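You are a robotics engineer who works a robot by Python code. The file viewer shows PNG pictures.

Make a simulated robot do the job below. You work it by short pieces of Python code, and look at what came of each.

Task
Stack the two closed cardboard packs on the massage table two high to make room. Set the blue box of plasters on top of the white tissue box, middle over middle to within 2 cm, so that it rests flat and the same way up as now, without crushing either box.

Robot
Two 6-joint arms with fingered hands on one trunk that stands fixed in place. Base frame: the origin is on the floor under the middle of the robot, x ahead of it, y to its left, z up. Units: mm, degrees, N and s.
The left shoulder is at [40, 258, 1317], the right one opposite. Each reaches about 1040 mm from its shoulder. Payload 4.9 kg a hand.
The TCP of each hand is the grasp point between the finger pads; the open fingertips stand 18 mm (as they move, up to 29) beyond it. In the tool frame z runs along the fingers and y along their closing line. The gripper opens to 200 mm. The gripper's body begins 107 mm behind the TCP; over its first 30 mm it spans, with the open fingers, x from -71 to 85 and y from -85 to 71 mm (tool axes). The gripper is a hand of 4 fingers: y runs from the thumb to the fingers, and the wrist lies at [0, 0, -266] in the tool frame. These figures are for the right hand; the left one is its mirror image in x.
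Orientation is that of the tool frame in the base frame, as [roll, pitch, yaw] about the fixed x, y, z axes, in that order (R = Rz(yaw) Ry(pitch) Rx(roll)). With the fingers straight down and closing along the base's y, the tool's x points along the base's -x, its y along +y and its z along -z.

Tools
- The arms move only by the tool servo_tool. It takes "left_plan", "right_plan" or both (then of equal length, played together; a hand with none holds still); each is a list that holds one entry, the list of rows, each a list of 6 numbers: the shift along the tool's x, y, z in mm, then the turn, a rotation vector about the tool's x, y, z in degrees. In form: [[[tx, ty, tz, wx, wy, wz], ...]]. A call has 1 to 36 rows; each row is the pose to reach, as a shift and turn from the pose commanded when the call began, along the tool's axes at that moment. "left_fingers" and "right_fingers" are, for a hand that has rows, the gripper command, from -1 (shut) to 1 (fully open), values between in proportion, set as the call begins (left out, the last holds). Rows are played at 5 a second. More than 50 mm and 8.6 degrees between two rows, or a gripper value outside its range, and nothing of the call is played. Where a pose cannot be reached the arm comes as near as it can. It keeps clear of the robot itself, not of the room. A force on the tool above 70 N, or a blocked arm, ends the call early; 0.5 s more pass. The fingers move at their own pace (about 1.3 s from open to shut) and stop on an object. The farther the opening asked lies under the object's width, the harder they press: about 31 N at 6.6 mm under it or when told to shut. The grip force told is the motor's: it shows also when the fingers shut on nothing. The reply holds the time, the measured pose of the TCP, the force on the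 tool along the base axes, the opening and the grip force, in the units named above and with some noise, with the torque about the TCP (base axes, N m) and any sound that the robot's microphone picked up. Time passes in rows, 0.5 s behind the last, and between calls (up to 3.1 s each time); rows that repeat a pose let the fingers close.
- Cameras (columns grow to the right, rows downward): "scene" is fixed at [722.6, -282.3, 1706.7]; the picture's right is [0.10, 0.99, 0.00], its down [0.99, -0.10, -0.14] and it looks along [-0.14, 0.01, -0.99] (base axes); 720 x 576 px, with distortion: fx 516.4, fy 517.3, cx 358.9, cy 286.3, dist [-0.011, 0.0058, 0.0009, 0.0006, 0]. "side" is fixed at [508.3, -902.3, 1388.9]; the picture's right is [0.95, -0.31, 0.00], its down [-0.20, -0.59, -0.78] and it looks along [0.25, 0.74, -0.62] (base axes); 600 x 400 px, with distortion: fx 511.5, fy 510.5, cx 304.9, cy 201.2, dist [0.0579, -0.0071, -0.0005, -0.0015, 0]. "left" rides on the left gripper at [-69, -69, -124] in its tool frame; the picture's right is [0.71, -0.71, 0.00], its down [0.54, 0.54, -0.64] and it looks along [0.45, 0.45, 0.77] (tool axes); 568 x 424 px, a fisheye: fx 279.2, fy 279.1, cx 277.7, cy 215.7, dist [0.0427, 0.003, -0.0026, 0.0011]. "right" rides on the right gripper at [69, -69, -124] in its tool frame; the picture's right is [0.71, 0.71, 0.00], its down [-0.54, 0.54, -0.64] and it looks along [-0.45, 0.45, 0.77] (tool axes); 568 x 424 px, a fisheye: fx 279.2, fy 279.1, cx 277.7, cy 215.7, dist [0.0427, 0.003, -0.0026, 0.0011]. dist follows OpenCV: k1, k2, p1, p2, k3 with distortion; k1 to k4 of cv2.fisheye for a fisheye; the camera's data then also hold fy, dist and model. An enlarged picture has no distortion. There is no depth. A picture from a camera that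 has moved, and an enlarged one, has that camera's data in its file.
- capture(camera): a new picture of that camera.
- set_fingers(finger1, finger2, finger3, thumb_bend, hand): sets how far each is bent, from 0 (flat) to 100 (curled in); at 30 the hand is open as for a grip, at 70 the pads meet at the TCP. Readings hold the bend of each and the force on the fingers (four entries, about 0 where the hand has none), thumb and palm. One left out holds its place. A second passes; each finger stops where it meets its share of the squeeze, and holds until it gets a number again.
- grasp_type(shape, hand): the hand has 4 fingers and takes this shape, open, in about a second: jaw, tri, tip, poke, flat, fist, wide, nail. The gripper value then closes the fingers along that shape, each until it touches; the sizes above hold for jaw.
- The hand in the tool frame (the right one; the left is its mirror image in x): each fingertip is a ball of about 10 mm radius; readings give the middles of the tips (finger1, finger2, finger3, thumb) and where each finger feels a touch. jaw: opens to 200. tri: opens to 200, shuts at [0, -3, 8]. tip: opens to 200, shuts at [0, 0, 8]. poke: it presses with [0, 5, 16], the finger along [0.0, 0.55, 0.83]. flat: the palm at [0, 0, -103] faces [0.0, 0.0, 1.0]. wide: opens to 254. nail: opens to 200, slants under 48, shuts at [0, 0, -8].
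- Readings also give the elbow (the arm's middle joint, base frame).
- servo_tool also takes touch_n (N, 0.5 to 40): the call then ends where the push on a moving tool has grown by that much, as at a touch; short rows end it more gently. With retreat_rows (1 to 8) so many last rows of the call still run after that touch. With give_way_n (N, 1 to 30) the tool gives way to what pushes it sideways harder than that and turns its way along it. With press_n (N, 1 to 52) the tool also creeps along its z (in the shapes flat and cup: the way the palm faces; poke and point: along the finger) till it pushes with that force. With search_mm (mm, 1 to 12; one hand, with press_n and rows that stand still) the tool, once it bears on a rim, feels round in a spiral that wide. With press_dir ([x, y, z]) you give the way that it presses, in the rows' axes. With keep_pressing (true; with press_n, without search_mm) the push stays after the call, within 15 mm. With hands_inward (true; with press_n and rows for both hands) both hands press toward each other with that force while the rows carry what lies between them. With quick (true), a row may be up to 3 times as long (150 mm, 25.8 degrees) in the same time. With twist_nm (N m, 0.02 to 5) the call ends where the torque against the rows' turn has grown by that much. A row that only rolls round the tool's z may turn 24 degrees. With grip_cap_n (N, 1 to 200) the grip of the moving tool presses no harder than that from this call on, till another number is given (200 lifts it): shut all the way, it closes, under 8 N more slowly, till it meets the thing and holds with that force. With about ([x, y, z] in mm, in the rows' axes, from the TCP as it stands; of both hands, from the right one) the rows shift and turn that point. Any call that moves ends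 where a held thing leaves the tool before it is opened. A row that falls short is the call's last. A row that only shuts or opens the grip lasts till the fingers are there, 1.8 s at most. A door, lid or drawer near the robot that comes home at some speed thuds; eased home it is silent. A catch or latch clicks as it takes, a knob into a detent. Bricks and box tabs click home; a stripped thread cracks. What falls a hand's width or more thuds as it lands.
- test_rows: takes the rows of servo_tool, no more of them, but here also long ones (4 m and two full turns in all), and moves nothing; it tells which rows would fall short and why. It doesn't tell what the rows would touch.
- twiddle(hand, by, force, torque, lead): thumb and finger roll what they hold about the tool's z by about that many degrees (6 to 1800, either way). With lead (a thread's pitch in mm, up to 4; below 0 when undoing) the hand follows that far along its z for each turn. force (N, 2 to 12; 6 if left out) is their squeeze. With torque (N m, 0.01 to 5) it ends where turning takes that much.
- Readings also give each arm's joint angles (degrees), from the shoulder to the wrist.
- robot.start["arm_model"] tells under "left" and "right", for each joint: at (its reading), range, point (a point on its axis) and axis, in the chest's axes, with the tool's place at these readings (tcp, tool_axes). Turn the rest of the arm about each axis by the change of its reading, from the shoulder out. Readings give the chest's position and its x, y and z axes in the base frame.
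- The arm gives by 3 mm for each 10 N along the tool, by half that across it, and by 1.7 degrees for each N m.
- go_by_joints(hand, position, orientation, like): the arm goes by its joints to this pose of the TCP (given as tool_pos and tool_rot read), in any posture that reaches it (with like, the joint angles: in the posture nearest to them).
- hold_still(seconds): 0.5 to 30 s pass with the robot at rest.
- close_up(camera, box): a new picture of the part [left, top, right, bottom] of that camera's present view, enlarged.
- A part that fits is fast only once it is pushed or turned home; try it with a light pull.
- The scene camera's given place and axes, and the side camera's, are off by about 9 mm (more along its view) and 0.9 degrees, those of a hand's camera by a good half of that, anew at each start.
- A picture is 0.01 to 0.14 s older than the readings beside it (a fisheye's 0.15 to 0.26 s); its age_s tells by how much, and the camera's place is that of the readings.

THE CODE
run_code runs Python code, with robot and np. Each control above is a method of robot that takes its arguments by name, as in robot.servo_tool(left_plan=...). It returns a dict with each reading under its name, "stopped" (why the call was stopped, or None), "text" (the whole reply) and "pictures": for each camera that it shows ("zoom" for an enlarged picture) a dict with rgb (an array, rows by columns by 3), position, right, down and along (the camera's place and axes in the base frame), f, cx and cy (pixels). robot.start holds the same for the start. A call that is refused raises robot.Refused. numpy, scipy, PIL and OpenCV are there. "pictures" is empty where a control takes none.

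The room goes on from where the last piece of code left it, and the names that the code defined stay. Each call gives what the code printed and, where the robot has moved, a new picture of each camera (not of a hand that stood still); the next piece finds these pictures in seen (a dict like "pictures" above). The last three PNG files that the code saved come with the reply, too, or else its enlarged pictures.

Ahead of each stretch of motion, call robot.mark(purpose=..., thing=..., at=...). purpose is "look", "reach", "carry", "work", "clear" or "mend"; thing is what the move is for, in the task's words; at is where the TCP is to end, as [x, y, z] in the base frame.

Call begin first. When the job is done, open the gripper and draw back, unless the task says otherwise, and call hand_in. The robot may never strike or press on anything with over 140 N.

Request:
begin()

```text
The code runs in /workdir/runs/start0.
t: 0.0
left_tool_pos: [749.9, 8.3, 1002.5]
left_tool_rot: [-179.9, 0.0, 153.3]
left_wrist_force: [-0.2, 0.5, 0.3]
left_moment: [0.01, -0.04, 0.01]
left_grip_width: 199.8
left_grip_force: 0.1
left_shape: jaw
left_bend: [30.0, 30.0, 30.0, 30.0]
left_finger forces: [0.0, 0.0, 0.0, 0.1, 0.1, 0.0]
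left_fingertips: [[-109.7, -0.2, 7.4], [-0.2, 109.8, 7.1], [110.0, -0.7, 7.8], [0.2, -109.2, 8.4]]
left_joint angles: [66.7, -20.4, 0.0, 35.5, 38.8, -129.9, 127.3]
left_elbow: [375.5, 127.5, 1210.0]
right_tool_pos: [485.7, -553.4, 1045.4]
right_tool_rot: [179.9, 0.0, 153.3]
right_wrist_force: [0.5, 0.5, 0.6]
right_moment: [0.01, 0.0, -0.04]
right_grip_width: 200.1
right_grip_force: 0.0
right_shape: jaw
right_bend: [30.0, 30.0, 30.0, 30.0]
right_finger forces: [0.0, 0.0, 0.0, 0.0, 0.0, 0.0]
right_fingertips: [[108.8, 0.4, 8.3], [0.8, 108.8, 7.5], [-108.7, 0.1, 8.2], [0.1, -110.1, 7.3]]
right_joint angles: [15.5, 67.1, 0.0, 102.2, 126.2, -142.0, 4.0]
right_elbow: [112.6, -600.5, 1187.3]
chest position: [-0.7, -1.0, 1317.0]
chest axes: [[1.0, 0.0, 0.0], [0.0, 1.0, 0.0], [0.0, 0.0, 1.0]]
at 0 s; pictures: scene, right, left, side
```

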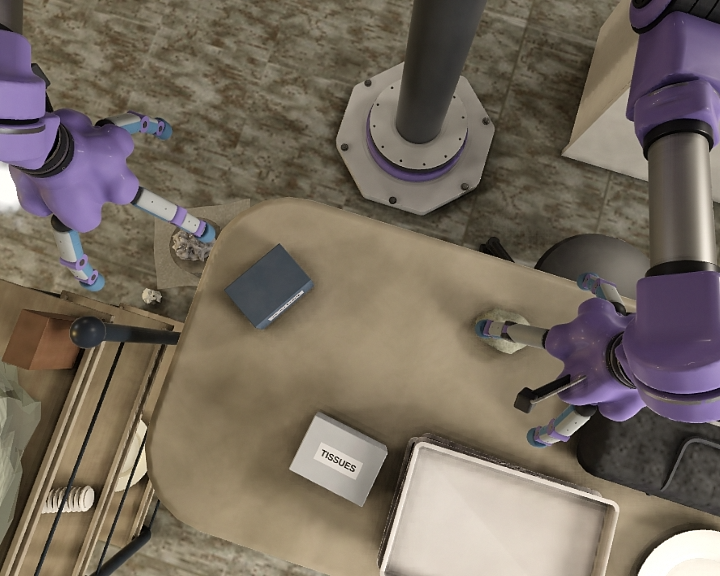

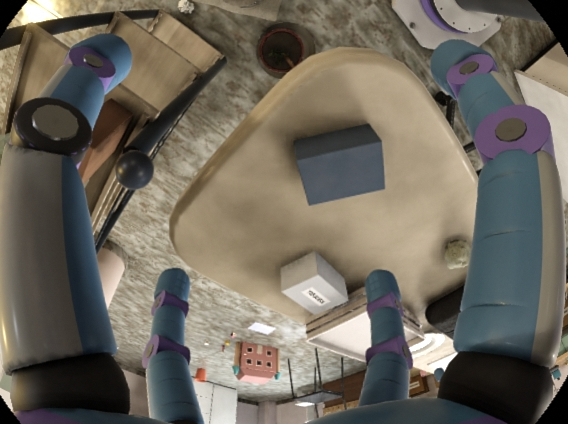

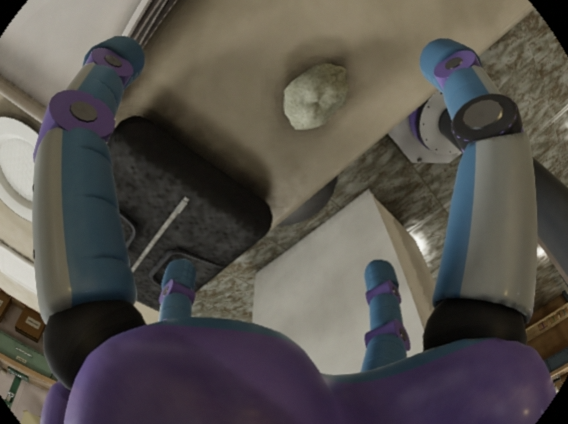

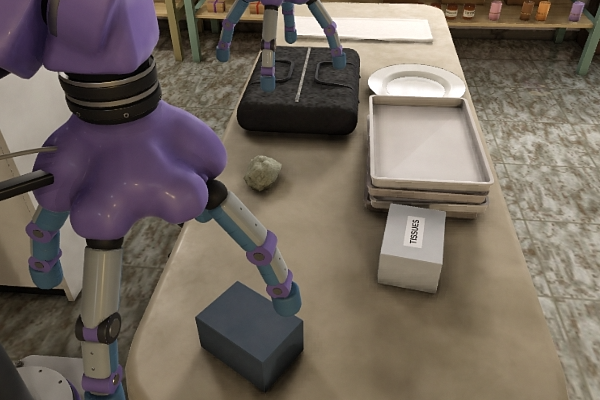

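```python
from PIL import Image
import cv2, json
print(robot.start.keys())
for k,v in robot.start['pictures'].items():
    print(k,{a:(b if a!='rgb' else b.shape) for a,b in v.items()})
print(robot.start['arm_model'])
Z={}
Z['sb']=robot.close_up(camera='scene',box=[210,230,330,340])['pictures']['zoom']
Z['st']=robot.close_up(camera='scene',box=[280,400,400,515])['pictures']['zoom']
for k in Z:
    print(k,{a:(b if a!='rgb' else b.shape) for a,b in Z[k].items()})
    Image.fromarray(Z[k]['rgb']).save(k+'.png')
```

```text
dict_keys(['stopped', 'text', 't', 'left_tool_pos', 'left_tool_rot', 'left_wrist_force', 'left_moment', 'left_grip_width', 'left_grip_force', 'left_shape', 'left_bend', 'left_finger forces', 'left_fingertips', 'left_joint angles', 'left_elbow', 'right_tool_pos', 'right_tool_rot', 'right_wrist_force', 'right_moment', 'right_grip_width', 'right_grip_force', 'right_shape', 'right_bend', 'right_finger forces', 'right_fingertips', 'right_joint angles', 'right_elbow', 'chest position', 'chest axes', 'pictures', 'arm_model'])
scene {'position': array([ 722.6, -282.3, 1706.7]), 'right': array([0.1027, 0.9947, 0.    ]), 'down': array([ 0.9852, -0.1017, -0.1379]), 'along': array([-0.1371,  0.0142, -0.9905]), 'f': 516.4, 'cx': 358.9, 'cy': 286.3, 'fy': 517.3, 'dist': array([-0.011 ,  0.0058,  0.0009,  0.0006,  0.    ]), 'model': 'radial', 'age_s': 0.073, 'rgb': (576, 720, 3)}
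right {'position': array([ 393. , -585.2, 1169.8]), 'right': array([-3.152e-01,  9.491e-01,  1.000e-04]), 'down': array([0.7266, 0.2413, 0.6433]), 'along': array([ 0.6105,  0.2028, -0.7656]), 'f': 279.2, 'cx': 277.7, 'cy': 215.7, 'fy': 279.1, 'dist': array([ 0.0427,  0.003 , -0.0026,  0.0011]), 'model': 'fisheye', 'age_s': 0.242, 'rgb': (424, 568, 3)}
left {'position': array([ 781.4,  -85. , 1125.5]), 'right': array([-0.9493, -0.3145,  0.    ]), 'down': array([-0.2408,  0.7268,  0.6433]), 'along': array([-0.2023,  0.6106, -0.7656]), 'f': 279.2, 'cx': 277.7, 'cy': 215.7, 'fy': 279.1, 'dist': array([ 0.0427,  0.003 , -0.0026,  0.0011]), 'model': 'fisheye', 'age_s': 0.192, 'rgb': (424, 568, 3)}
side {'position': array([ 508.3, -902.3, 1388.9]), 'right': array([ 0.9491, -0.3149,  0.    ]), 'down': array([-0.1962, -0.5911, -0.7823]), 'along': array([ 0.2464,  0.7425, -0.6228]), 'f': 511.5, 'cx': 304.9, 'cy': 201.2, 'fy': 510.5, 'dist': array([ 0.0579, -0.0071, -0.0005, -0.0015,  0.    ]), 'model': 'radial', 'age_s': 0.087, 'rgb': (400, 600, 3)}
{'left': {'at': [66.69, -20.39, 0.0, 35.49, 38.8, -129.93, 127.26], 'range': [[-66.0, 170.0], [-23.0, 147.0], [0.0, 0.0], [2.0, 144.0], [-164.0, 164.0], [-164.0, 164.0], [-172.0, 172.0]], 'point': [[40.0, 181.6, 0.0], [40.0, 258.1, 0.0], [136.4, 219.1, -41.5], [374.2, 128.1, -108.3], [498.5, 85.3, -110.4], [750.3, 8.6, -47.9], [750.3, 8.6, -102.9]], 'axis': [[0.0, -1.0, 0.0], [0.3957, 0.0, 0.9184], [0.0, 0.0, 0.0], [-0.32, -0.9373, 0.1379], [-0.9306, 0.2837, -0.2312], [-0.7778, -0.3809, 0.5], [-0.0002, -0.0001, 1.0]], 'slides': [False, False, False, False, False, False, False], 'tcp': [750.3, 8.6, -313.6], 'tool_axes': [[-0.8938, 0.4485, -0.0001], [0.4485, 0.8938, 0.0002], [0.0002, 0.0001, -1.0]]}, 'right': {'at': [15.52, 67.1, 0.0, 102.18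, 126.19, -141.98, 4.04], 'range': [[-66.0, 170.0], [-23.0, 147.0], [0.0, 0.0], [2.0, 144.0], [-164.0, 164.0], [-164.0, 164.0], [-172.0, 172.0]], 'point': [[40.0, -181.7, 0.0], [40.0, -258.1, 0.0], [51.7, -361.3, -42.0], [110.4, -601.9, -131.1], [237.5, -606.6, -97.9], [486.4, -554.0, -5.7], [486.4, -554.0, -60.7]], 'axis': [[0.0, -1.0, 0.0], [-0.9635, 0.0, -0.2676], [0.0, 0.0, 0.0], [-0.2465, -0.3891, 0.8876], [0.9198, 0.1944, 0.3407], [0.7994, -0.3331, -0.5], [0.0002, 0.0001, -1.0]], 'slides': [False, False, False, False, False, False, False], 'tcp': [486.4, -554.0, -271.4], 'tool_axes': [[-0.8936, 0.4488, -0.0002], [0.4488, 0.8936, 0.0001], [0.0002, 0.0001, -1.0]]}}
sb {'position': array([ 722.6, -282.3, 1706.7]), 'right': array([0.1027, 0.9947, 0.    ]), 'down': array([ 0.9852, -0.1017, -0.1379]), 'along': array([-0.1371,  0.0142, -0.9905]), 'f': 2716.9, 'cx': 828.4, 'cy': 296.3, 'age_s': 0.073, 'rgb': (579, 720, 3)}
st {'position': array([ 722.6, -282.3, 1706.7]), 'right': array([0.1027, 0.9947, 0.    ]), 'down': array([ 0.9852, -0.1017, -0.1379]), 'along': array([-0.1371,  0.0142, -0.9905]), 'f': 2596.0, 'cx': 455.5, 'cy': -570.5, 'age_s': 0.073, 'rgb': (579, 720, 3)}
at 0 s; pictures: sb.png, st.png
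```

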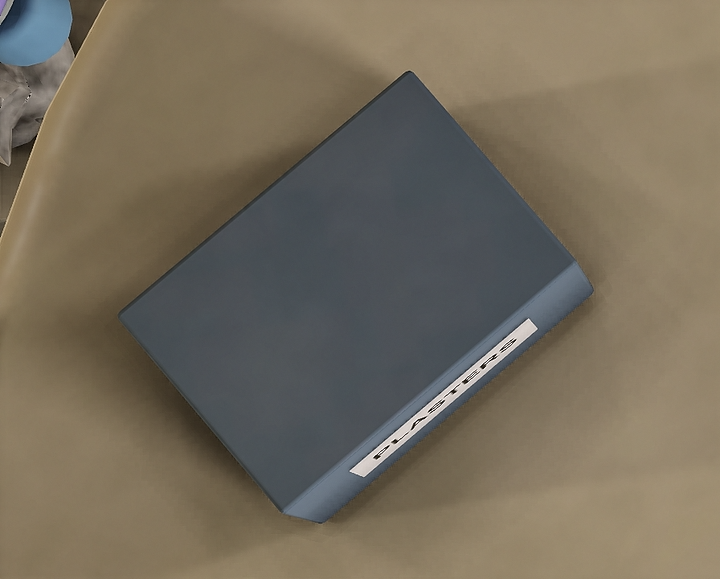

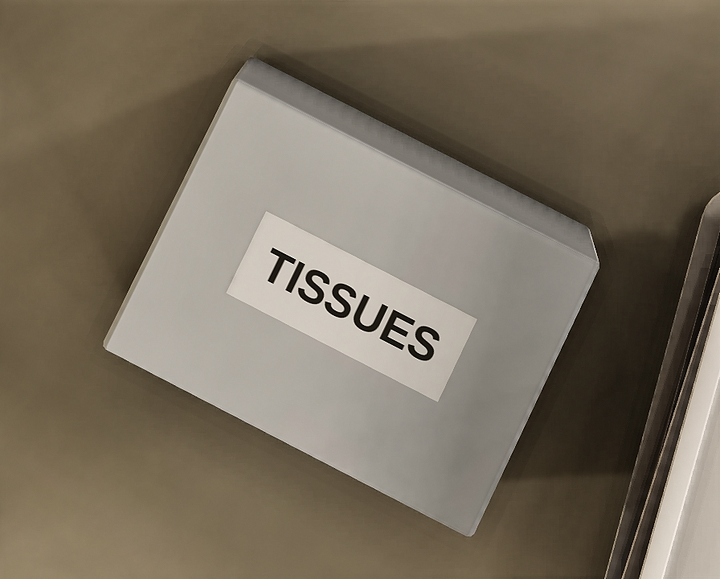

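```python
Z['db']=robot.close_up(camera='side',box=[180,270,320,400])['pictures']['zoom']
Z['dt']=robot.close_up(camera='side',box=[360,190,470,305])['pictures']['zoom']
Z['rb']=robot.close_up(camera='right',box=[280,110,400,220])['pictures']['zoom']
for k in ['db','dt','rb']:
    print(k,{a:(b if a!='rgb' else b.shape) for a,b in Z[k].items()})
    Image.fromarray(Z[k]['rgb']).save(k+'.png')
```

```text
db {'position': array([ 508.3, -902.3, 1388.9]), 'right': array([ 0.9491, -0.3149,  0.    ]), 'down': array([-0.1962, -0.5911, -0.7823]), 'along': array([ 0.2464,  0.7425, -0.6228]), 'f': 1568.5, 'cx': 467.2, 'cy': -210.5, 'age_s': 0.087, 'rgb': (396, 600, 3)}
dt {'position': array([ 508.3, -902.3, 1388.9]), 'right': array([ 0.9491, -0.3149,  0.    ]), 'down': array([-0.1962, -0.5911, -0.7823]), 'along': array([ 0.2464,  0.7425, -0.6228]), 'f': 1760.1, 'cx': -77.7, 'cy': 38.5, 'age_s': 0.087, 'rgb': (396, 600, 3)}
rb {'position': array([ 393. , -585.2, 1169.8]), 'right': array([-3.152e-01,  9.491e-01,  1.000e-04]), 'down': array([0.7266, 0.2413, 0.6433]), 'along': array([ 0.6105,  0.2028, -0.7656]), 'f': 1189.3, 'cx': -9.8, 'cy': 523.7, 'age_s': 0.242, 'rgb': (568, 568, 3)}
at 0 s; pictures: db.png, dt.png, rb.png
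```

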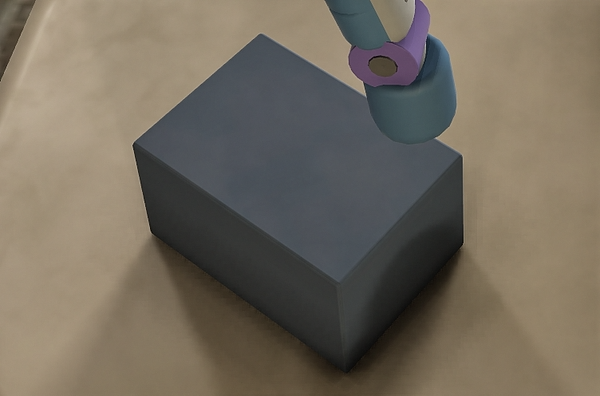

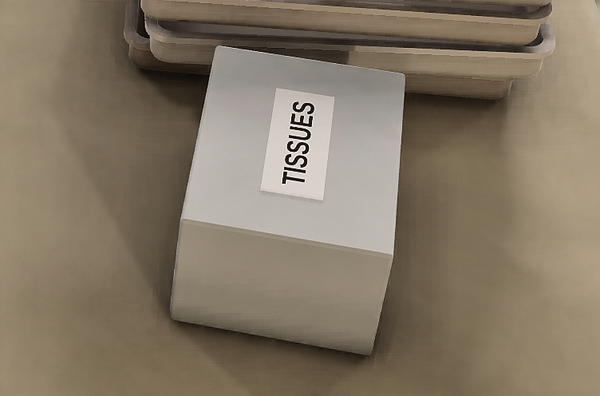

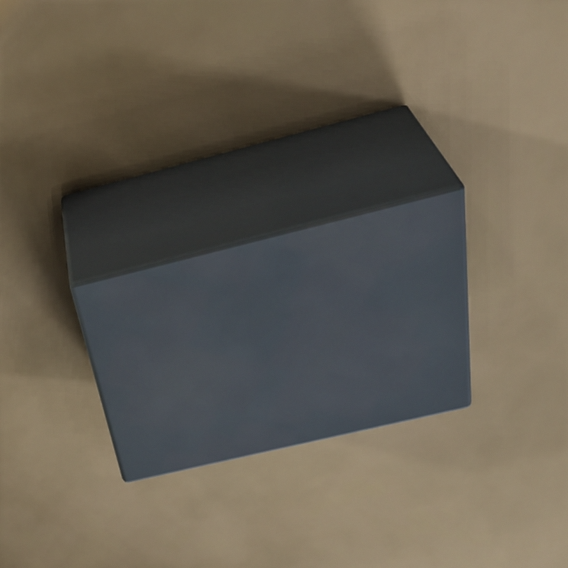

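```python
Z['rt']=robot.close_up(camera='right',box=[270,240,360,325])['pictures']['zoom']
k='rt';print(k,{a:(b if a!='rgb' else b.shape) for a,b in Z[k].items()})
Image.fromarray(Z[k]['rgb']).save(k+'.png')
def ray(c,u,v):
    d=c['along']+c['right']*(u-c['cx'])/c['f']+c['down']*(v-c['cy'])/c['f']
    return c['position'],d/np.linalg.norm(d)
def tri(obs):
    A=np.zeros((3,3));b=np.zeros(3);R=[]
    for k,u,v in obs:
        p,d=ray(Z[k],u,v);M=np.eye(3)-np.outer(d,d);A+=M;b+=M@p;R.append((p,M))
    x=np.linalg.solve(A,b)
    return x.round(1),[round(float(np.linalg.norm(M@(x-p))),1) for p,M in R]
print(tri([('sb',410,70),('db',261,33),('rb',465,186)]))
print(tri([('sb',118,316),('db',133,144),('rb',75,287)]))
print(tri([('sb',283,513),('db',339,282),('rb',124,483)]))
print(tri([('sb',576,262),('db',463,155),('rb',471,405)]))
print('alt')
print(tri([('sb',410,70),('db',133,144),('rb',465,186)]))
print(tri([('sb',118,316),('db',339,282),('rb',75,287)]))
print(tri([('sb',283,513),('db',463,155),('rb',124,483)]))
print(tri([('sb',576,262),('db',261,33),('rb',471,405)]))
print('t')
print(tri([('st',237,79),('dt',182,219)]))
print(tri([('st',103,347),('dt',393,255)]))
print(tri([('st',472,537),('dt',405,73)]))
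print(tri([('st',600,265),('dt',217,45)]))
```

```text
rt {'position': array([ 393. , -585.2, 1169.8]), 'right': array([-3.152e-01,  9.491e-01,  1.000e-04]), 'down': array([0.7266, 0.2413, 0.6433]), 'along': array([ 0.6105,  0.2028, -0.7656]), 'f': 1640.5, 'cx': 47.4, 'cy': -133.2, 'age_s': 0.242, 'rgb': (568, 568, 3)}
(array([ 527.9, -397.5,  836.6]), [13.7, 47.8, 35.6])
(array([ 547. , -492.8,  873. ]), [43.2, 43.9, 18.4])
(array([ 627.6, -463.5,  783.9]), [22.2, 50.5, 34.3])
(array([ 608.6, -363.1,  761.8]), [38.4, 81.3, 51.2])
alt
(array([ 504.5, -398.1,  802.5]), [4.9, 7.4, 11.4])
(array([ 578.9, -502.2,  799.9]), [5.5, 4.7, 9.3])
(array([ 651.5, -453.2,  800.5]), [4.2, 5.7, 9.0])
(array([ 576.8, -348.5,  803.2]), [4.1, 7.7, 10.9])
t
(array([ 814.1, -367.4,  797.8]), [2.3, 2.3])
(array([ 897.1, -420.5,  798. ]), [2.3, 2.3])
(array([ 971.7, -303.5,  796.6]), [3.1, 3.1])
(array([ 888.4, -251. ,  796.8]), [2.7, 2.7])
at 0 s; pictures: rt.png
```

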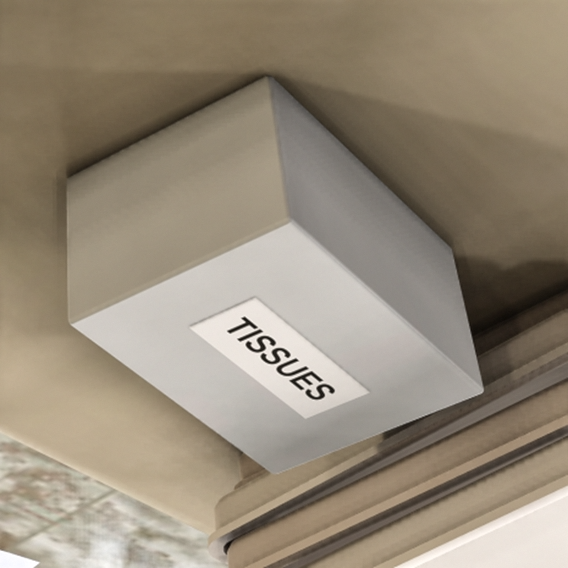

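```python
from scipy.optimize import least_squares
from scipy.spatial.transform import Rotation as Rot
# corner id: (box, sx, sy, top)
OBS=[
('b',-1,-1,1,[('sb',410,70),('db',133,144),('rb',465,186)]),('b',-1,-1,0,[('db',151,233),('rb',406,105)]),
('b',1,-1,1,[('sb',118,316),('db',339,282),('rb',75,287)]),('b',1,-1,0,[('db',346,374),('rb',62,197)]),
('b',1,1,1,[('sb',283,513),('db',463,155),('rb',124,483)]),('b',1,1,0,[('sb',322,524),('db',464,246)]),
('b',-1,1,1,[('sb',576,262),('db',261,33),('rb',471,405)]),('b',-1,1,0,[('sb',594,291)]),
('t',-1,1,1,[('st',237,79),('dt',182,219),('rt',290,219)]),('t',-1,1,0,[('st',251,56),('dt',170,319),('rt',270,75)]),
('t',-1,-1,1,[('st',103,347),('dt',393,255),('rt',69,323)]),('t',-1,-1,0,[('dt',371,356),('rt',67,177)]),
('t',1,-1,1,[('st',472,537),('dt',405,73),('rt',274,475)]),
('t',1,1,1,[('st',600,265),('dt',217,45),('rt',485,392)]),('t',1,1,0,[('st',589,227),('rt',452,248)]),
]
camid={'s':0,'d':1,'r':2}
def corner(p,b,sx,sy,top):
    q=p[1:7] if b=='b' else p[7:13]
    a=np.radians(q[2]);ex=np.array([np.cos(a),np.sin(a),0]);ey=np.array([-np.sin(a),np.cos(a),0])
    return np.array([q[0],q[1],p[0]+top*q[5]])+sx*ex*q[3]/2+sy*ey*q[4]/2
def proj(c,X,e=np.zeros(6)):
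    R=np.array([c['right'],c['down'],c['along']])
    x=Rot.from_rotvec(np.radians(e[3:])).apply(R@(X-c['position'])-e[:3])
    return np.array([c['cx']+c['f']*x[0]/x[2],c['cy']+c['f']*x[1]/x[2]])
def res(p):
    r=[]
    for b,sx,sy,top,ob in OBS:
        X=corner(p,b,sx,sy,top)
        for k,u,v in ob:
            i=camid[k[0]]
            r+=list((proj(Z[k],X,p[13+6*i:19+6*i])-[u,v])/2.0)
    for i,s in enumerate([1,1,0.55]):
        e=p[13+6*i:19+6*i]
        r+=list(e[:3]/(np.array([4.5,4.5,7])*s))+list(e[3:]/(0.52*s))
    return np.array(r)
p0=np.r_[725,578,-425,-54,128,88,75,893,-335,57,138,98,75,np.zeros(18)]
S=least_squares(res,p0);P=S.x
np.set_printoptions(suppress=True,precision=2,linewidth=150)
print(P[:13]);print(P[13:].reshape(3,6));print(S.cost,np.abs(S.fun).max())
print(np.sqrt(np.diag(np.linalg.inv(S.jac.T@S.jac)))[:13])
```

```text
[ 740.05  573.48 -421.56  -55.51  127.66   87.18   68.95  884.95 -329.99   57.15  137.26   97.93   68.68]
[[ 2.62 -4.27 -4.44 -0.02 -0.3  -0.66]
 [-3.99 -2.84  1.97 -0.56  0.37 -0.39]
 [-2.52  0.19  4.34 -0.03 -0.01  0.1 ]]
11.15197951017273 1.444778655346873
[6.07 2.97 2.96 0.26 1.26 0.92 1.14 5.08 3.78 0.26 1.4  1.02 0.89]
at 0 s; pictures: none, as the robot has not moved
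```

```python
AM=robot.start['arm_model']['right'];CH=np.array([0,0,1317.])
def fk(q):
    R=np.eye(3);t=np.zeros(3);pts=[]
    for i in range(7):
        a=np.array(AM['axis'][i]);p=np.array(AM['point'][i])
        pts.append(R@p+t+CH)
        if np.linalg.norm(a)<.5: continue
        Ri=Rot.from_rotvec(a/np.linalg.norm(a)*np.radians(q[i]-AM['at'][i])).as_matrix()
        t=R@(p-Ri@p)+t;R=R@Ri
    return R@np.array(AM['tcp'])+t+CH,R@np.array(AM['tool_axes']).T,pts
lo=np.array(AM['range'])[:,0];hi=np.array(AM['range'])[:,1];idx=[0,1,3,4,5,6]
def ik(p,R,q0):
    def f(x):
        q=np.zeros(7);q[idx]=x;a,b,_=fk(q)
        return np.r_[a-p,5*np.degrees(Rot.from_matrix(b@R.T).as_rotvec())]
    s=least_squares(f,np.clip(np.array(q0)[idx],lo[idx]+.01,hi[idx]-.01),bounds=(lo[idx],hi[idx]))
    q=np.zeros(7);q[idx]=s.x;return q,np.linalg.norm(s.fun)
def ori(yaz,tilt):
    a=np.radians(yaz);y=np.array([np.cos(a),np.sin(a),0]);f=np.array([np.sin(a),-np.cos(a),0]);t=np.radians(tilt)
    z=f*np.sin(t)+np.array([0,0,-1])*np.cos(t);return np.array([np.cross(y,z),y,z]).T
q0=np.array(AM['at'])
print(ori(63.3,0))
for tilt in [20,24,28,32,36]:
    for yaz in [57,70,85]:
        R=ori(yaz,tilt);p=np.array([885,-330,809+52])-R[:,2]*18
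        q,e=ik(p,R,[60,10,0,30,90,-100,0]);print('place',tilt,yaz,q.round(0),round(e,1))
    for yaz in [124.5,34.5]:
        R=ori(yaz,tilt);p=np.array([573.5,-421.6,740+52])-R[:,2]*18
        q,e=ik(p,R,q0);print('pick',tilt,yaz,q.round(0),round(e,1))
Z['s2']=robot.close_up(camera='scene',box=[140,170,420,420])['pictures']['zoom']
Z['d2']=robot.close_up(camera='side',box=[340,150,520,310])['pictures']['zoom']
Z['s3']=robot.close_up(camera='scene',box=[340,410,520,576])['pictures']['zoom']
for k in ['s2','d2','s3']: Image.fromarray(Z[k]['rgb']).save(k+'.png')
```

```text
[[-0.89  0.45  0.  ]
 [ 0.45  0.89  0.  ]
 [ 0.    0.   -1.  ]]
place 20 57 [ 71.   1.   0.  10.  10. -74. -34.] 10.3
place 20 70 [ 71.   3.   0.  10.  14. -72. -51.] 3.5
place 20 85 [ 71.   5.   0.  10.  21. -71. -70.] 0.6
pick 20 124.5 [  4.  37.   0.  96.  77. -98. -91.] 0.0
pick 20 34.5 [   9.   14.    0.   99.   38. -119.    5.] 0.0
place 24 57 [ 69.   1.   0.  11.   6. -72. -33.] 0.0
place 24 70 [ 60.   3.   0.  29.  16. -78. -48.] 0.0
place 24 85 [ 58.   5.   0.  32.  25. -79. -67.] 0.0
pick 24 124.5 [  1.  40.   0.  97.  79. -90. -94.] 0.0
pick 24 34.5 [   7.   12.    0.  101.   31. -116.    2.] 0.0
place 28 57 [ 59.  -0.   0.  30.   6. -78. -31.] 0.0
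place 28 70 [ 54.   2.   0.  39.  14. -78. -48.] 0.0
place 28 85 [ 52.   5.   0.  42.  25. -78. -67.] 0.0
pick 28 124.5 [ -2.  42.   0.  97.  80. -82. -98.] 0.0
pick 28 34.5 [   6.   10.    0.  102.   23. -111.   -0.] 0.0
place 32 57 [ 54.  -1.   0.  38.   2. -77. -31.] 0.0
place 32 70 [ 49.   2.   0.  46.  12. -76. -48.] 0.0
place 32 85 [ 48.   5.   0.  48.  24. -76. -67.] 0.0
pick 32 124.5 [  -5.   45.    0.   98.   82.  -74. -102.] 0.0
pick 32 34.5 [   4.    7.    0.  103.   15. -107.   -2.] 0.0
place 36 57 [ 50.  -2.   0.  43.  -2. -75. -30.] 0.0
place 36 70 [ 46.   1.   0.  51.   9. -74. -48.] 0.0
place 36 85 [ 44.   5.   0.  54.  23. -72. -68.] 0.0
pick 36 124.5 [  -8.   47.    0.   98.   85.  -67. -107.] 0.0
pick 36 34.5 [   2.    5.    0.  103.    7. -102.   -4.] 0.0
at 0 s; pictures: s2.png, d2.png, s3.png
```

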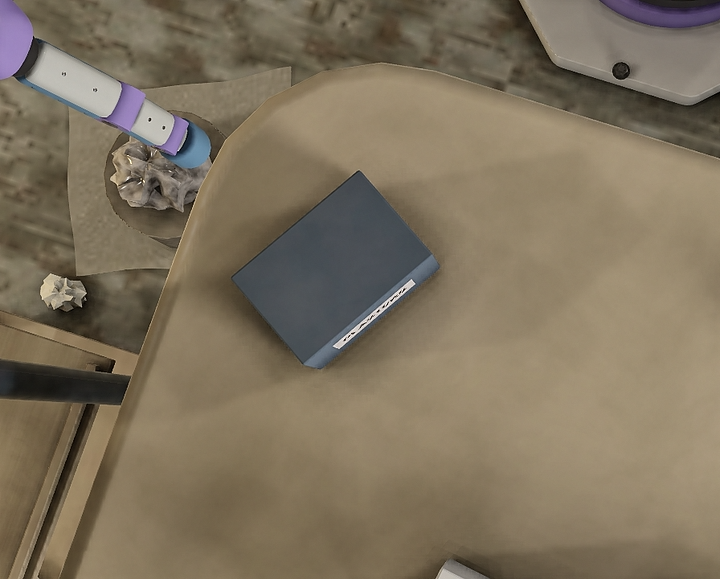

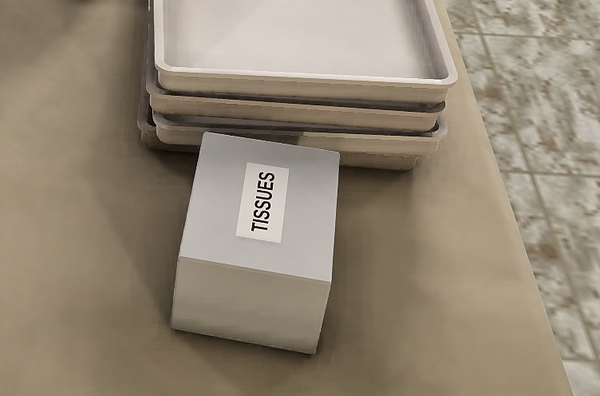

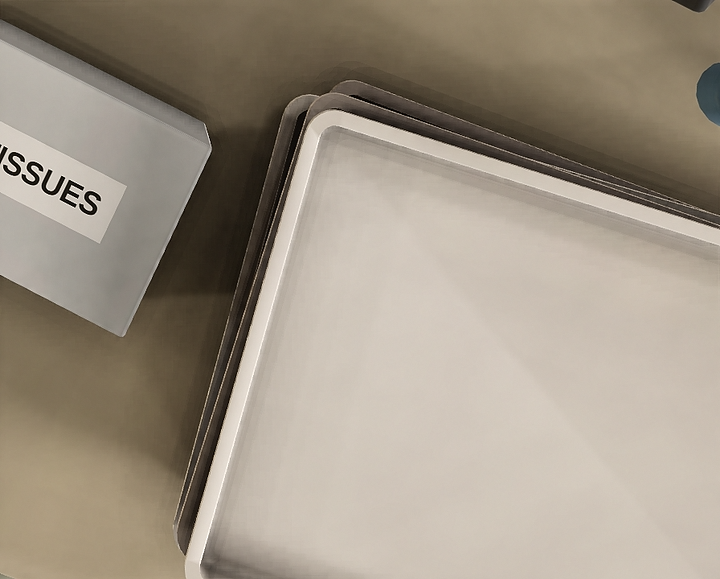

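```python
E={'s':P[13:19],'d':P[19:25],'r':P[25:31]}
def rayc(c,u,v,e):
    R=np.array([c['right'],c['down'],c['along']])
    d=Rot.from_rotvec(np.radians(e[3:])).inv().apply([(u-c['cx'])/c['f'],(v-c['cy'])/c['f'],1])
    d=R.T@d;return c['position']+R.T@e[:3],d/np.linalg.norm(d)
def tric(obs):
    A=np.zeros((3,3));b=np.zeros(3);R=[]
    for k,u,v in obs:
        p,d=rayc(Z[k],u,v,E[k[0]]);M=np.eye(3)-np.outer(d,d);A+=M;b+=M@p;R.append((p,M))
    x=np.linalg.solve(A,b)
    return x.round(1),[round(float(np.linalg.norm(M@(x-p))),1) for p,M in R]
def onz(k,u,v,z):
    p,d=rayc(Z[k],u,v,E[k[0]]);return p+d*(z-p[2])/d[2]
print('tray',tric([('s3',313,115),('d2',158,73)]),tric([('s3',189,570),('d2',455,82)]))
for uv in [(225,138),(255,105),(295,78),(345,65),(180,260),(130,380)]: print(onz('s2',*uv,735))
def pose(r,h='right'): return np.array(r[h+'_tool_pos']),Rot.from_euler('xyz',r[h+'_tool_rot'],degrees=True).as_matrix()
def rows_from(p0,R0,poses):
    return [[float(x) for x in np.r_[R0.T@(p-p0),np.degrees(Rot.from_matrix(R0.T@R).as_rotvec())]] for p,R in poses]
TILT=26
cp,cR=pose(robot.start)
Rg=ori(124.5,TILT);pg=np.array([573.5,-421.6,740+52])-Rg[:,2]*18
Rp=ori(57.15,TILT);pp=np.array([885,-330,809+52])-Rp[:,2]*18
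print(pg,pp)
r=robot.test_rows(right_plan=[rows_from(cp,cR,[(pg+[0,0,90],Rg),(pg,Rg),(pg+[0,0,100],Rg),(pp+[0,0,30],Rp),(pp,Rp),(pp-[0,0,10],Rp),(pp-Rp[:,2]*100,Rp)])])
print(r['text'])
for nm,f in [('tip',[146,0,-18]),('open',[110,0,8])]: print(nm,pg+Rg@f)
```

```text
tray (array([ 865.7, -196.8,  832.7]), [2.0, 2.0]) (array([1062.7, -281.3,  835. ]), [2.5, 2.5])
[ 443.43 -512.24  735.  ]
[ 417.9  -484.96  735.  ]
[ 398.34 -449.52  735.  ]
[ 391.83 -406.56  735.  ]
[ 542.28 -557.21  735.  ]
[ 636.23 -604.84  735.  ]
[ 567.   -426.07  808.18] [ 878.37 -325.72  877.18]
every row is in reach
right fingertips at the last pose, as now bent (base frame): [[763.0, -251.0, 911.0], [904.0, -213.0, 959.0], [927.0, -357.0, 1007.0], [785.0, -397.0, 959.0]]
tip [ 452.35 -504.86  760.35]
open [ 488.41 -480.08  752.77]
at 0 s; pictures: scene, side
```

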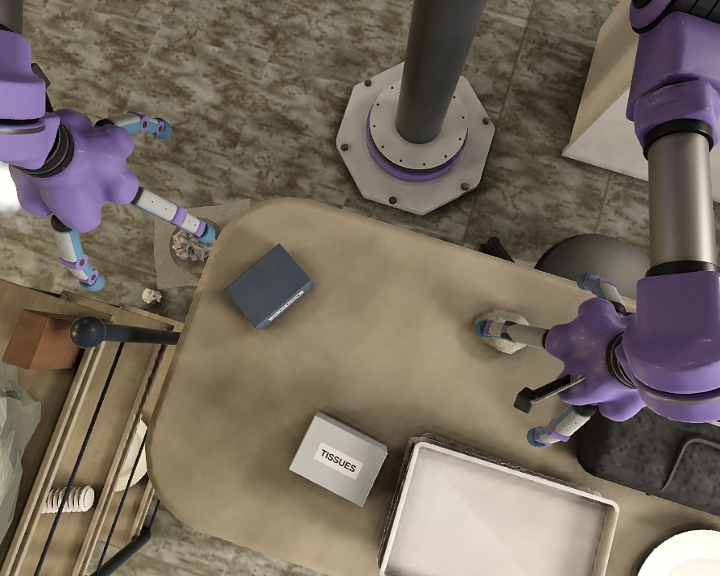

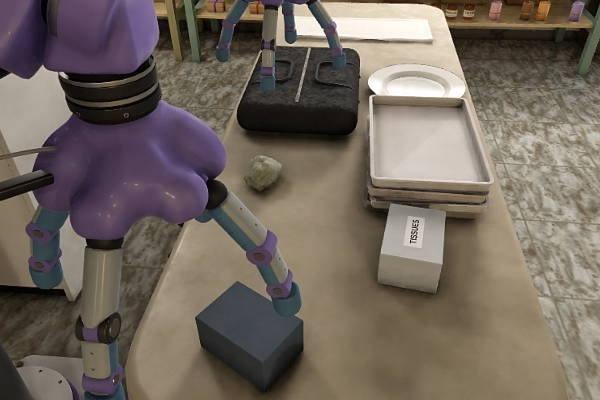

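```python
Z['s4']=robot.close_up(camera='scene',box=[40,290,140,370])['pictures']['zoom']
Z['r4']=robot.close_up(camera='right',box=[100,135,170,205])['pictures']['zoom']
for k in ['s4','r4']: Image.fromarray(Z[k]['rgb']).save(k+'.png')
```

```text
at 0 s; pictures: s4.png, r4.png
```

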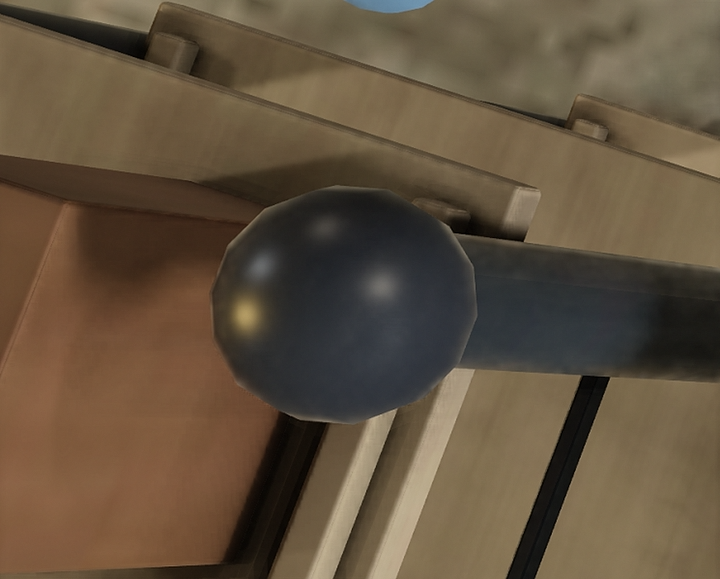

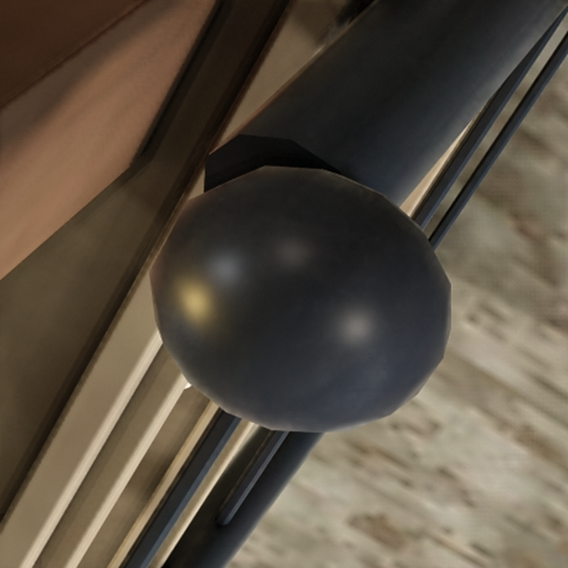

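```python
ball,_=tric([('s4',344,304),('r4',301,299)]);print('ball',ball,_)
from scipy.spatial.transform import Slerp
def smooth(n): 
    s=np.arange(1,n+1)/n; return 0.5*s+0.5*(3*s**2-2*s**3)
def line(p0,R0,p1,R1,n):
    sl=Slerp([0,1],Rot.from_matrix([R0,R1]));return [(p0+(p1-p0)*s,sl(min(s,1)).as_matrix()) for s in smooth(n)]
pre=pg+[0,0,65]
path=line(cp,cR,pre,Rg,12)
tips=np.array([[146,0,-18],[-146,0,-18],[0,110,8],[0,-110,8]])
dmin=min(np.linalg.norm(p+R@t-ball) for p,R in path for t in tips);print('min dist to ball',dmin)
assert dmin>80
robot.mark(purpose='reach',thing='blue box of plasters',at=[float(x) for x in pg])
r=robot.grasp_type(shape='tip',hand='right');print(r['right_fingertips'],r['right_bend'])
r=robot.servo_tool(right_plan=[rows_from(cp,cR,path)],right_fingers=0.8)
cp,cR=pre.copy(),Rg.copy()
print(r['text'])
```

```text
ball [ 625.7 -716.6  859.3] [0.9, 0.9]
min dist to ball 164.4675896245789
[[142.6, 0.2, -11.4], [0.8, 108.8, 7.5], [-144.1, 0.2, -10.9], [0.1, -110.1, 7.3]] [0.0, 30.0, 0.0, 30.0]
t: 3.8
left_tool_pos: [749.9, 8.3, 1002.4]
left_tool_rot: [-179.9, 0.0, 153.3]
left_wrist_force: [-0.3, 0.7, -1.0]
left_moment: [0.03, 0.02, -0.02]
left_grip_width: 199.8
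left_grip_force: 0.0
left_shape: jaw
left_bend: [30.0, 30.0, 30.0, 30.0]
left_finger forces: [0.1, 0.1, 0.1, 0.0, 0.0, 0.0]
left_fingertips: [[-109.7, -0.2, 7.4], [-0.2, 109.8, 7.1], [110.0, -0.7, 7.8], [0.2, -109.2, 8.4]]
left_joint angles: [66.7, -20.4, 0.0, 35.5, 38.8, -129.9, 127.3]
left_elbow: [373.7, 126.1, 1209.0]
right_tool_pos: [568.2, -427.4, 872.8]
right_tool_rot: [-180.0, 26.0, -145.3]
right_wrist_force: [-0.1, 0.3, 1.0]
right_moment: [0.0, 0.0, 0.0]
right_grip_width: 179.3
right_grip_force: 0.0
right_shape: tip
right_bend: [0.0, 34.0, 0.0, 34.0]
right_finger forces: [0.0, 0.1, 0.0, 0.0, 0.1, 0.1]
right_fingertips: [[145.7, 0.2, -13.3], [-0.3, 99.1, 8.0], [-147.0, 0.3, -13.3], [0.1, -99.4, 9.2]]
right_joint angles: [1.1, 47.7, 0.0, 102.6, 86.6, -90.6, -88.9]
right_elbow: [78.1, -534.2, 1069.9]
right joints allow a turn about the tool's z of: [260.0, -80.0]
chest position: [-0.7, -0.9, 1317.0]
chest axes: [[1.0, 0.0, 0.0], [0.0, 1.0, -0.0001], [0.0, 0.0001, 1.0]]
at 4 s; pictures: scene, right, side
```

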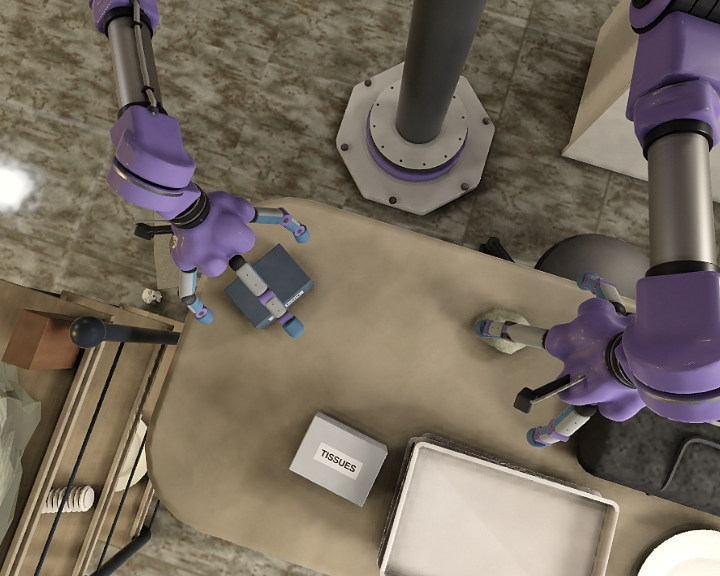

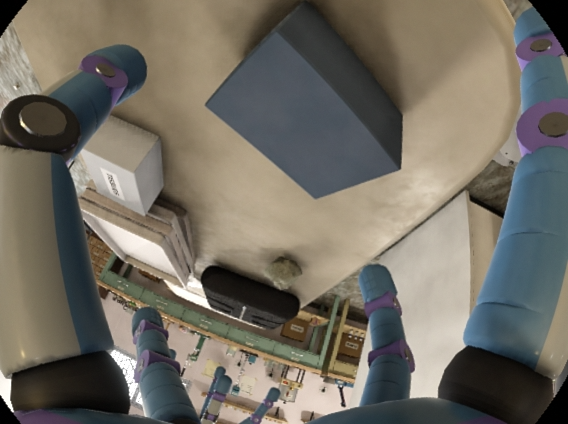

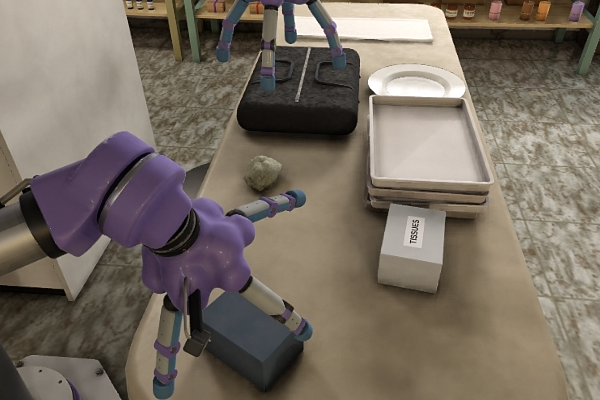

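```python
r_pre=r
Z['rb2']=robot.close_up(camera='right',box=[195,0,415,210])['pictures']['zoom']
Z['rt2']=robot.close_up(camera='right',box=[70,105,180,225])['pictures']['zoom']
Z['sf']=robot.close_up(camera='scene',box=[180,200,330,345])['pictures']['zoom']
for k in ['rb2','rt2','sf']:
    print(k,{a:(b if a!='rgb' else b.shape) for a,b in Z[k].items()})
    Image.fromarray(Z[k]['rgb']).save(k+'.png')
for b,k in [('b','rb2'),('t','rt2')]:
    for sx in (-1,1):
        for sy in (-1,1):
            print(b,sx,sy,[proj(Z[k],corner(P,b,sx,sy,t),E['r']).round(0) for t in (1,0)])
mp,mR=pose(r)
for t in r['right_fingertips']: print(proj(Z['sf'],mp+mR@t,E['s']))
```

```text
rb2 {'position': array([ 511.4, -550. ,  952.5]), 'right': array([-0.92,  0.22, -0.31]), 'down': array([-0.14,  0.56,  0.82]), 'along': array([ 0.35,  0.8 , -0.49]), 'f': 552.0, 'cx': 205.2, 'cy': 574.3, 'age_s': 0.254, 'rgb': (568, 568, 3)}
rt2 {'position': array([ 511.4, -550. ,  952.5]), 'right': array([-0.92,  0.22, -0.31]), 'down': array([-0.14,  0.56,  0.82]), 'along': array([ 0.35,  0.8 , -0.49]), 'f': 978.0, 'cx': 922.6, 'cy': 510.3, 'age_s': 0.254, 'rgb': (568, 568, 3)}
sf {'position': array([ 722.6, -282.3, 1706.7]), 'right': array([0.1 , 0.99, 0.  ]), 'down': array([ 0.99, -0.1 , -0.14]), 'along': array([-0.14,  0.01, -0.99]), 'f': 2060.5, 'cx': 775.3, 'cy': 344.6, 'age_s': 0.086, 'rgb': (579, 720, 3)}
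b -1 -1 [array([473., 493.]), array([486., 365.])]
b -1 1 [array([282., 552.]), array([314., 446.])]
b 1 -1 [array([209., 158.]), array([281.,  54.])]
b 1 1 [array([ 49., 348.]), array([124., 245.])]
t -1 -1 [array([ 58., 211.]), array([205.,  80.])]
t -1 1 [array([361., 350.]), array([473., 211.])]
t 1 -1 [array([198., 419.]), array([296., 306.])]
t 1 1 [array([415., 514.]), array([495., 398.])]
[194.27  95.17]
[559.59 161.56]
[548.72 527.27]
[192.68 473.87]
at 4 s; pictures: rb2.png, rt2.png, sf.png
```

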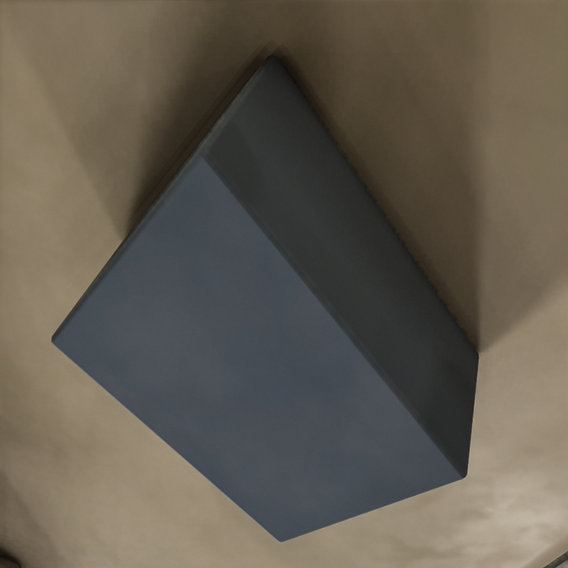

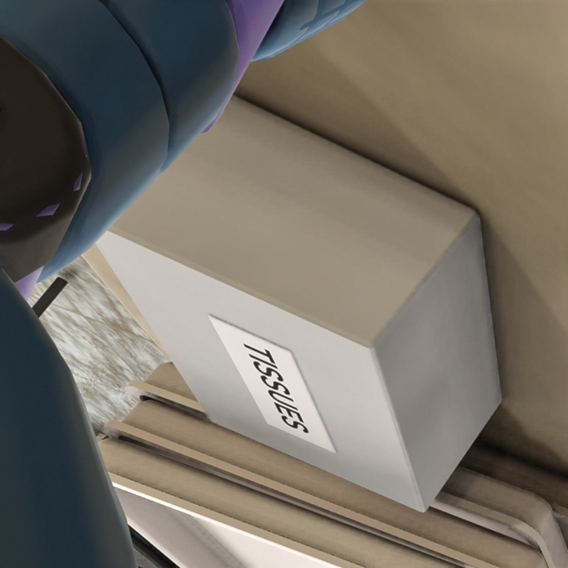

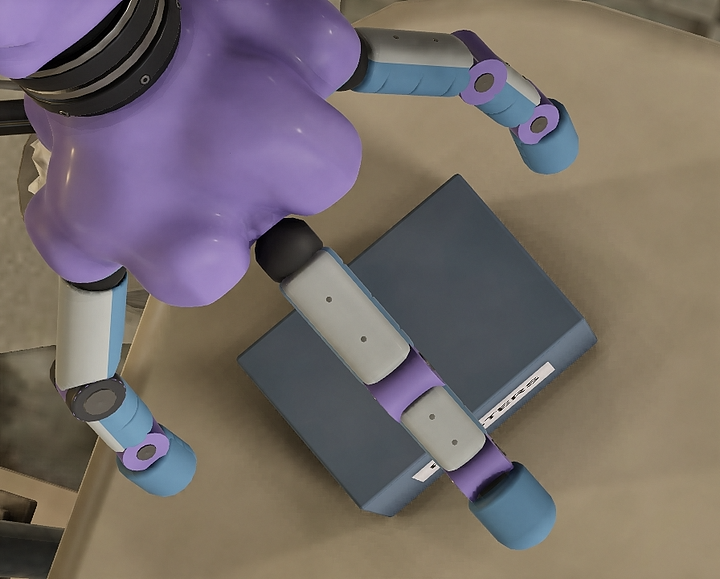

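```python
OBS2=OBS+[
('b',-1,-1,1,[('rb2',467,478)]),('b',-1,-1,0,[('rb2',479,355)]),('b',-1,1,1,[('rb2',281,543)]),
('b',1,-1,1,[('rb2',202,153)]),('b',1,-1,0,[('rb2',272,53)]),('b',1,1,1,[('rb2',50,341)]),
('t',-1,1,1,[('rt2',372,347)]),('t',-1,1,0,[('rt2',479,211)]),('t',1,1,1,[('rt2',424,513)]),('t',1,1,0,[('rt2',502,401)])]
FT=[(mp+mR@r_pre['right_fingertips'][i],uv) for i,uv in [(1,(552,150)),(2,(522,518)),(3,(168,472))]]
def res2(p,useft=True):
    r=[]
    for b,sx,sy,top,ob in OBS2:
        X=corner(p,b,sx,sy,top)
        for k,u,v in ob:
            i=camid[k[0]];e=p[13+6*i:19+6*i].copy()
            if k in('rb2','rt2'): e=e+p[31:37]
            r+=list((proj(Z[k],X,e)-[u,v])/2.0)
    for i,s in enumerate([1,1,0.55]):
        e=p[13+6*i:19+6*i]
        r+=list(e[:3]/(np.array([4.5,4.5,7])*s))+list(e[3:]/(0.52*s))
    r+=list(p[31:34]/0.7)+list(p[34:37]/0.15)
    if useft:
        for X,uv in FT: r+=list((proj(Z['sf'],X,p[13:19])-uv)/8)
    return np.array(r)
for u in (False,True):
    S=least_squares(res2,np.r_[P,np.zeros(6)],args=(u,));P2=S.x
    print(P2[:13]);print(P2[13:].reshape(4,6));print(S.cost,np.abs(S.fun).max())
    print(np.sqrt(np.diag(np.linalg.inv(S.jac.T@S.jac)))[:13])
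print([ (proj(Z['sf'],X,P2[13:19])-uv) for X,uv in FT])
print(mp,cp)
```

```text
[ 730.67  577.16 -417.88  -55.47  129.67   88.42   69.97  893.17 -325.03   57.11  139.39   99.59   69.51]
[[ 5.32 -2.57 -9.7   0.14 -0.51 -0.62]
 [-1.59 -2.15  0.64 -0.51  0.3  -0.37]
 [-1.71  1.25  6.26 -0.24  0.01  0.05]
 [ 0.08  0.22 -0.22 -0.2   0.25 -0.39]]
23.970684182154606 2.618642563026206
[3.51 1.14 1.69 0.25 0.76 0.61 0.79 2.54 2.52 0.24 0.91 0.65 0.6 ]
[ 729.08  576.96 -416.61  -55.41  129.66   88.41   70.02  892.76 -323.44   57.18  139.35   99.55   69.49]
[[ 6.6  -3.02 -7.75  0.15 -0.51 -0.55]
 [-1.51 -1.93  2.69 -0.49  0.36 -0.33]
 [-0.95  0.68  7.8  -0.27 -0.06  0.09]
 [ 0.07  0.29 -0.08 -0.18  0.25 -0.4 ]]
26.84792252687225 2.637673203356383
[2.81 0.96 1.18 0.24 0.69 0.56 0.77 2.14 1.92 0.23 0.83 0.61 0.57]
[array([-8.4 ,  2.84]), array([ 8.99, -1.18]), array([ 8.95, -8.58])]
[ 568.2 -427.4  872.8] [ 567.   -426.07  873.18]
at 4 s; pictures: none, as the robot has not moved
```

```python
P=P2.copy();E={'s':P[13:19],'d':P[19:25],'r':P[25:31]}
q=r_pre['right_joint angles'];a,b,_=fk(q);print('fk err',a-mp,np.degrees(Rot.from_matrix(b@mR.T).as_rotvec()))
for tilt in [23,24,25,26,27,28]:
    out=[]
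    for yaz in [57,62,67]:
        R=ori(yaz,tilt);p=np.array([893,-324,799+56])-R[:,2]*10
        q,e=ik(p,R,[60,10,0,30,20,-80,-30]);out.append((yaz,round(q[3],1),round(e,1)))
    t=np.radians(tilt)
    print(tilt,out,'finger bottom below pinch',round(146*np.sin(t)-23.3*np.cos(t)+10,1))
Z['re']=robot.close_up(camera='right',box=[420,0,568,200])['pictures']['zoom']
Z['de']=robot.close_up(camera='side',box=[110,280,330,400])['pictures']['zoom']
for k in ['re','de']: Image.fromarray(Z[k]['rgb']).save(k+'.png')
for uv in [(225,138),(255,105),(295,78),(180,260)]: print(onz('s2',*uv,720))
```

```text
fk err [-0.21  0.5  -0.43] [ 0.09 -0.   -0.  ]
23 [(57, np.float64(9.7), np.float64(13.4)), (62, np.float64(9.7), np.float64(9.8)), (67, np.float64(9.7), np.float64(6.9))] finger bottom below pinch 45.6
24 [(57, np.float64(9.7), np.float64(11.0)), (62, np.float64(9.7), np.float64(7.2)), (67, np.float64(9.7), np.float64(4.2))] finger bottom below pinch 48.1
25 [(57, np.float64(9.7), np.float64(8.6)), (62, np.float64(9.7), np.float64(4.7)), (67, np.float64(9.7), np.float64(1.4))] finger bottom below pinch 50.6
26 [(57, np.float64(9.7), np.float64(6.2)), (62, np.float64(9.7), np.float64(2.1)), (67, np.float64(16.9), np.float64(0.0))] finger bottom below pinch 53.1
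27 [(57, np.float64(9.7), np.float64(3.9)), (62, np.float64(13.5), np.float64(0.0)), (67, np.float64(22.5), np.float64(0.0))] finger bottom below pinch 55.5
28 [(57, np.float64(9.7), np.float64(1.7)), (62, np.float64(20.5), np.float64(0.0)), (67, np.float64(26.2), np.float64(0.0))] finger bottom below pinch 58.0
[ 444.55 -509.25  720.  ]
[ 418.55 -481.55  720.  ]
[ 398.6  -445.56  720.  ]
[ 545.09 -554.88  720.  ]
at 4 s; pictures: re.png, de.png
```

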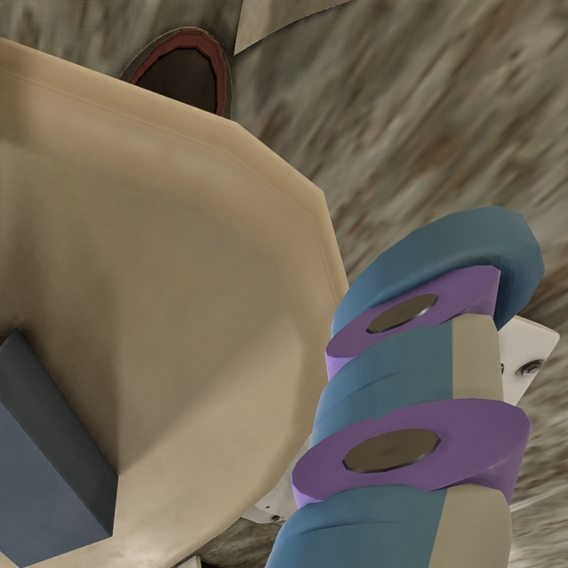

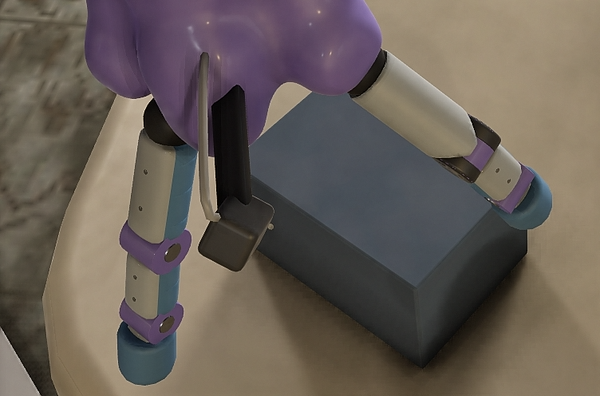

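```python
TILT=30
for yaz in [57,60,63]:
    R=ori(yaz,TILT);p=np.array([893,-324,799+55])-R[:,2]*12
    q,e=ik(p,R,[60,10,0,30,20,-80,-30]);print(yaz,q.round(1),round(e,1))
Rg=ori(124.4,TILT)
bc=np.array([577.0,-417.0,0])
off=np.array([1.0,-1.0,0])   # measured minus commanded
p1=bc+[0,0,816]-Rg[:,2]*12-off
print(p1)
robot.mark(purpose='reach',thing='blue box of plasters',at=[float(p1[0]),float(p1[1]),796.0])
r=robot.grasp_type(shape='jaw',hand='right')
r=robot.servo_tool(right_plan=[rows_from(cp,cR,line(cp,cR,p1,Rg,4))],right_fingers=0.46,grip_cap_n=7)
cp,cR=p1.copy(),Rg.copy()
def show(r):
    print('stopped',r['stopped'],'t',r['t'])
    for k in ['tool_pos','tool_rot','wrist_force','moment','grip_width','grip_force','bend','finger forces','fingertips','joint angles']: print(k,r['right_'+k])
    mp,mR=pose(r);print('tips',[(mp+mR@t).round(1) for t in r['right_fingertips']]);print('cmd',cp)
    print([l for l in r['text'].split('\n') if not l.startswith(('left_','right_','chest','t:'))])
show(r)
```

```text
57 [ 61.9  -0.7   0.   21.9   0.2 -69.9 -30.9] 0.0
60 [ 59.6  -0.3   0.   26.2   2.7 -71.  -35.1] 0.0
63 [ 57.9   0.2   0.   29.4   5.  -71.6 -39.1] 0.0
[ 571.05 -419.39  826.39]
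stopped None t 6.0
tool_pos [570.4, -421.2, 826.9]
tool_rot [-180.0, 29.7, -145.6]
wrist_force [-0.6, 0.1, 0.5]
moment [-0.02, 0.05, 0.01]
grip_width 147.0
grip_force 0.1
bend [42.0, 42.0, 42.0, 39.0]
finger forces [0.0, 0.0, 0.1, 0.0, 0.0, 0.0]
fingertips [[80.1, 0.2, 8.4], [0.1, 79.8, 7.8], [-80.2, -0.5, 8.0], [-0.5, -87.0, 9.0]]
joint angles [-2.0, 44.1, 0.0, 99.3, 81.9, -81.1, -97.0]
tips [array([ 516.3, -458. ,  779.9]), array([ 528.4, -353.2,  820.1]), array([ 631.4, -380. ,  859.7]), array([ 623.6, -490.2,  819.3])]
cmd [ 571.05 -419.39  826.39]
["right joints allow a turn about the tool's z of: [270.0, -70.0]"]
at 6 s; pictures: scene, right, side
```

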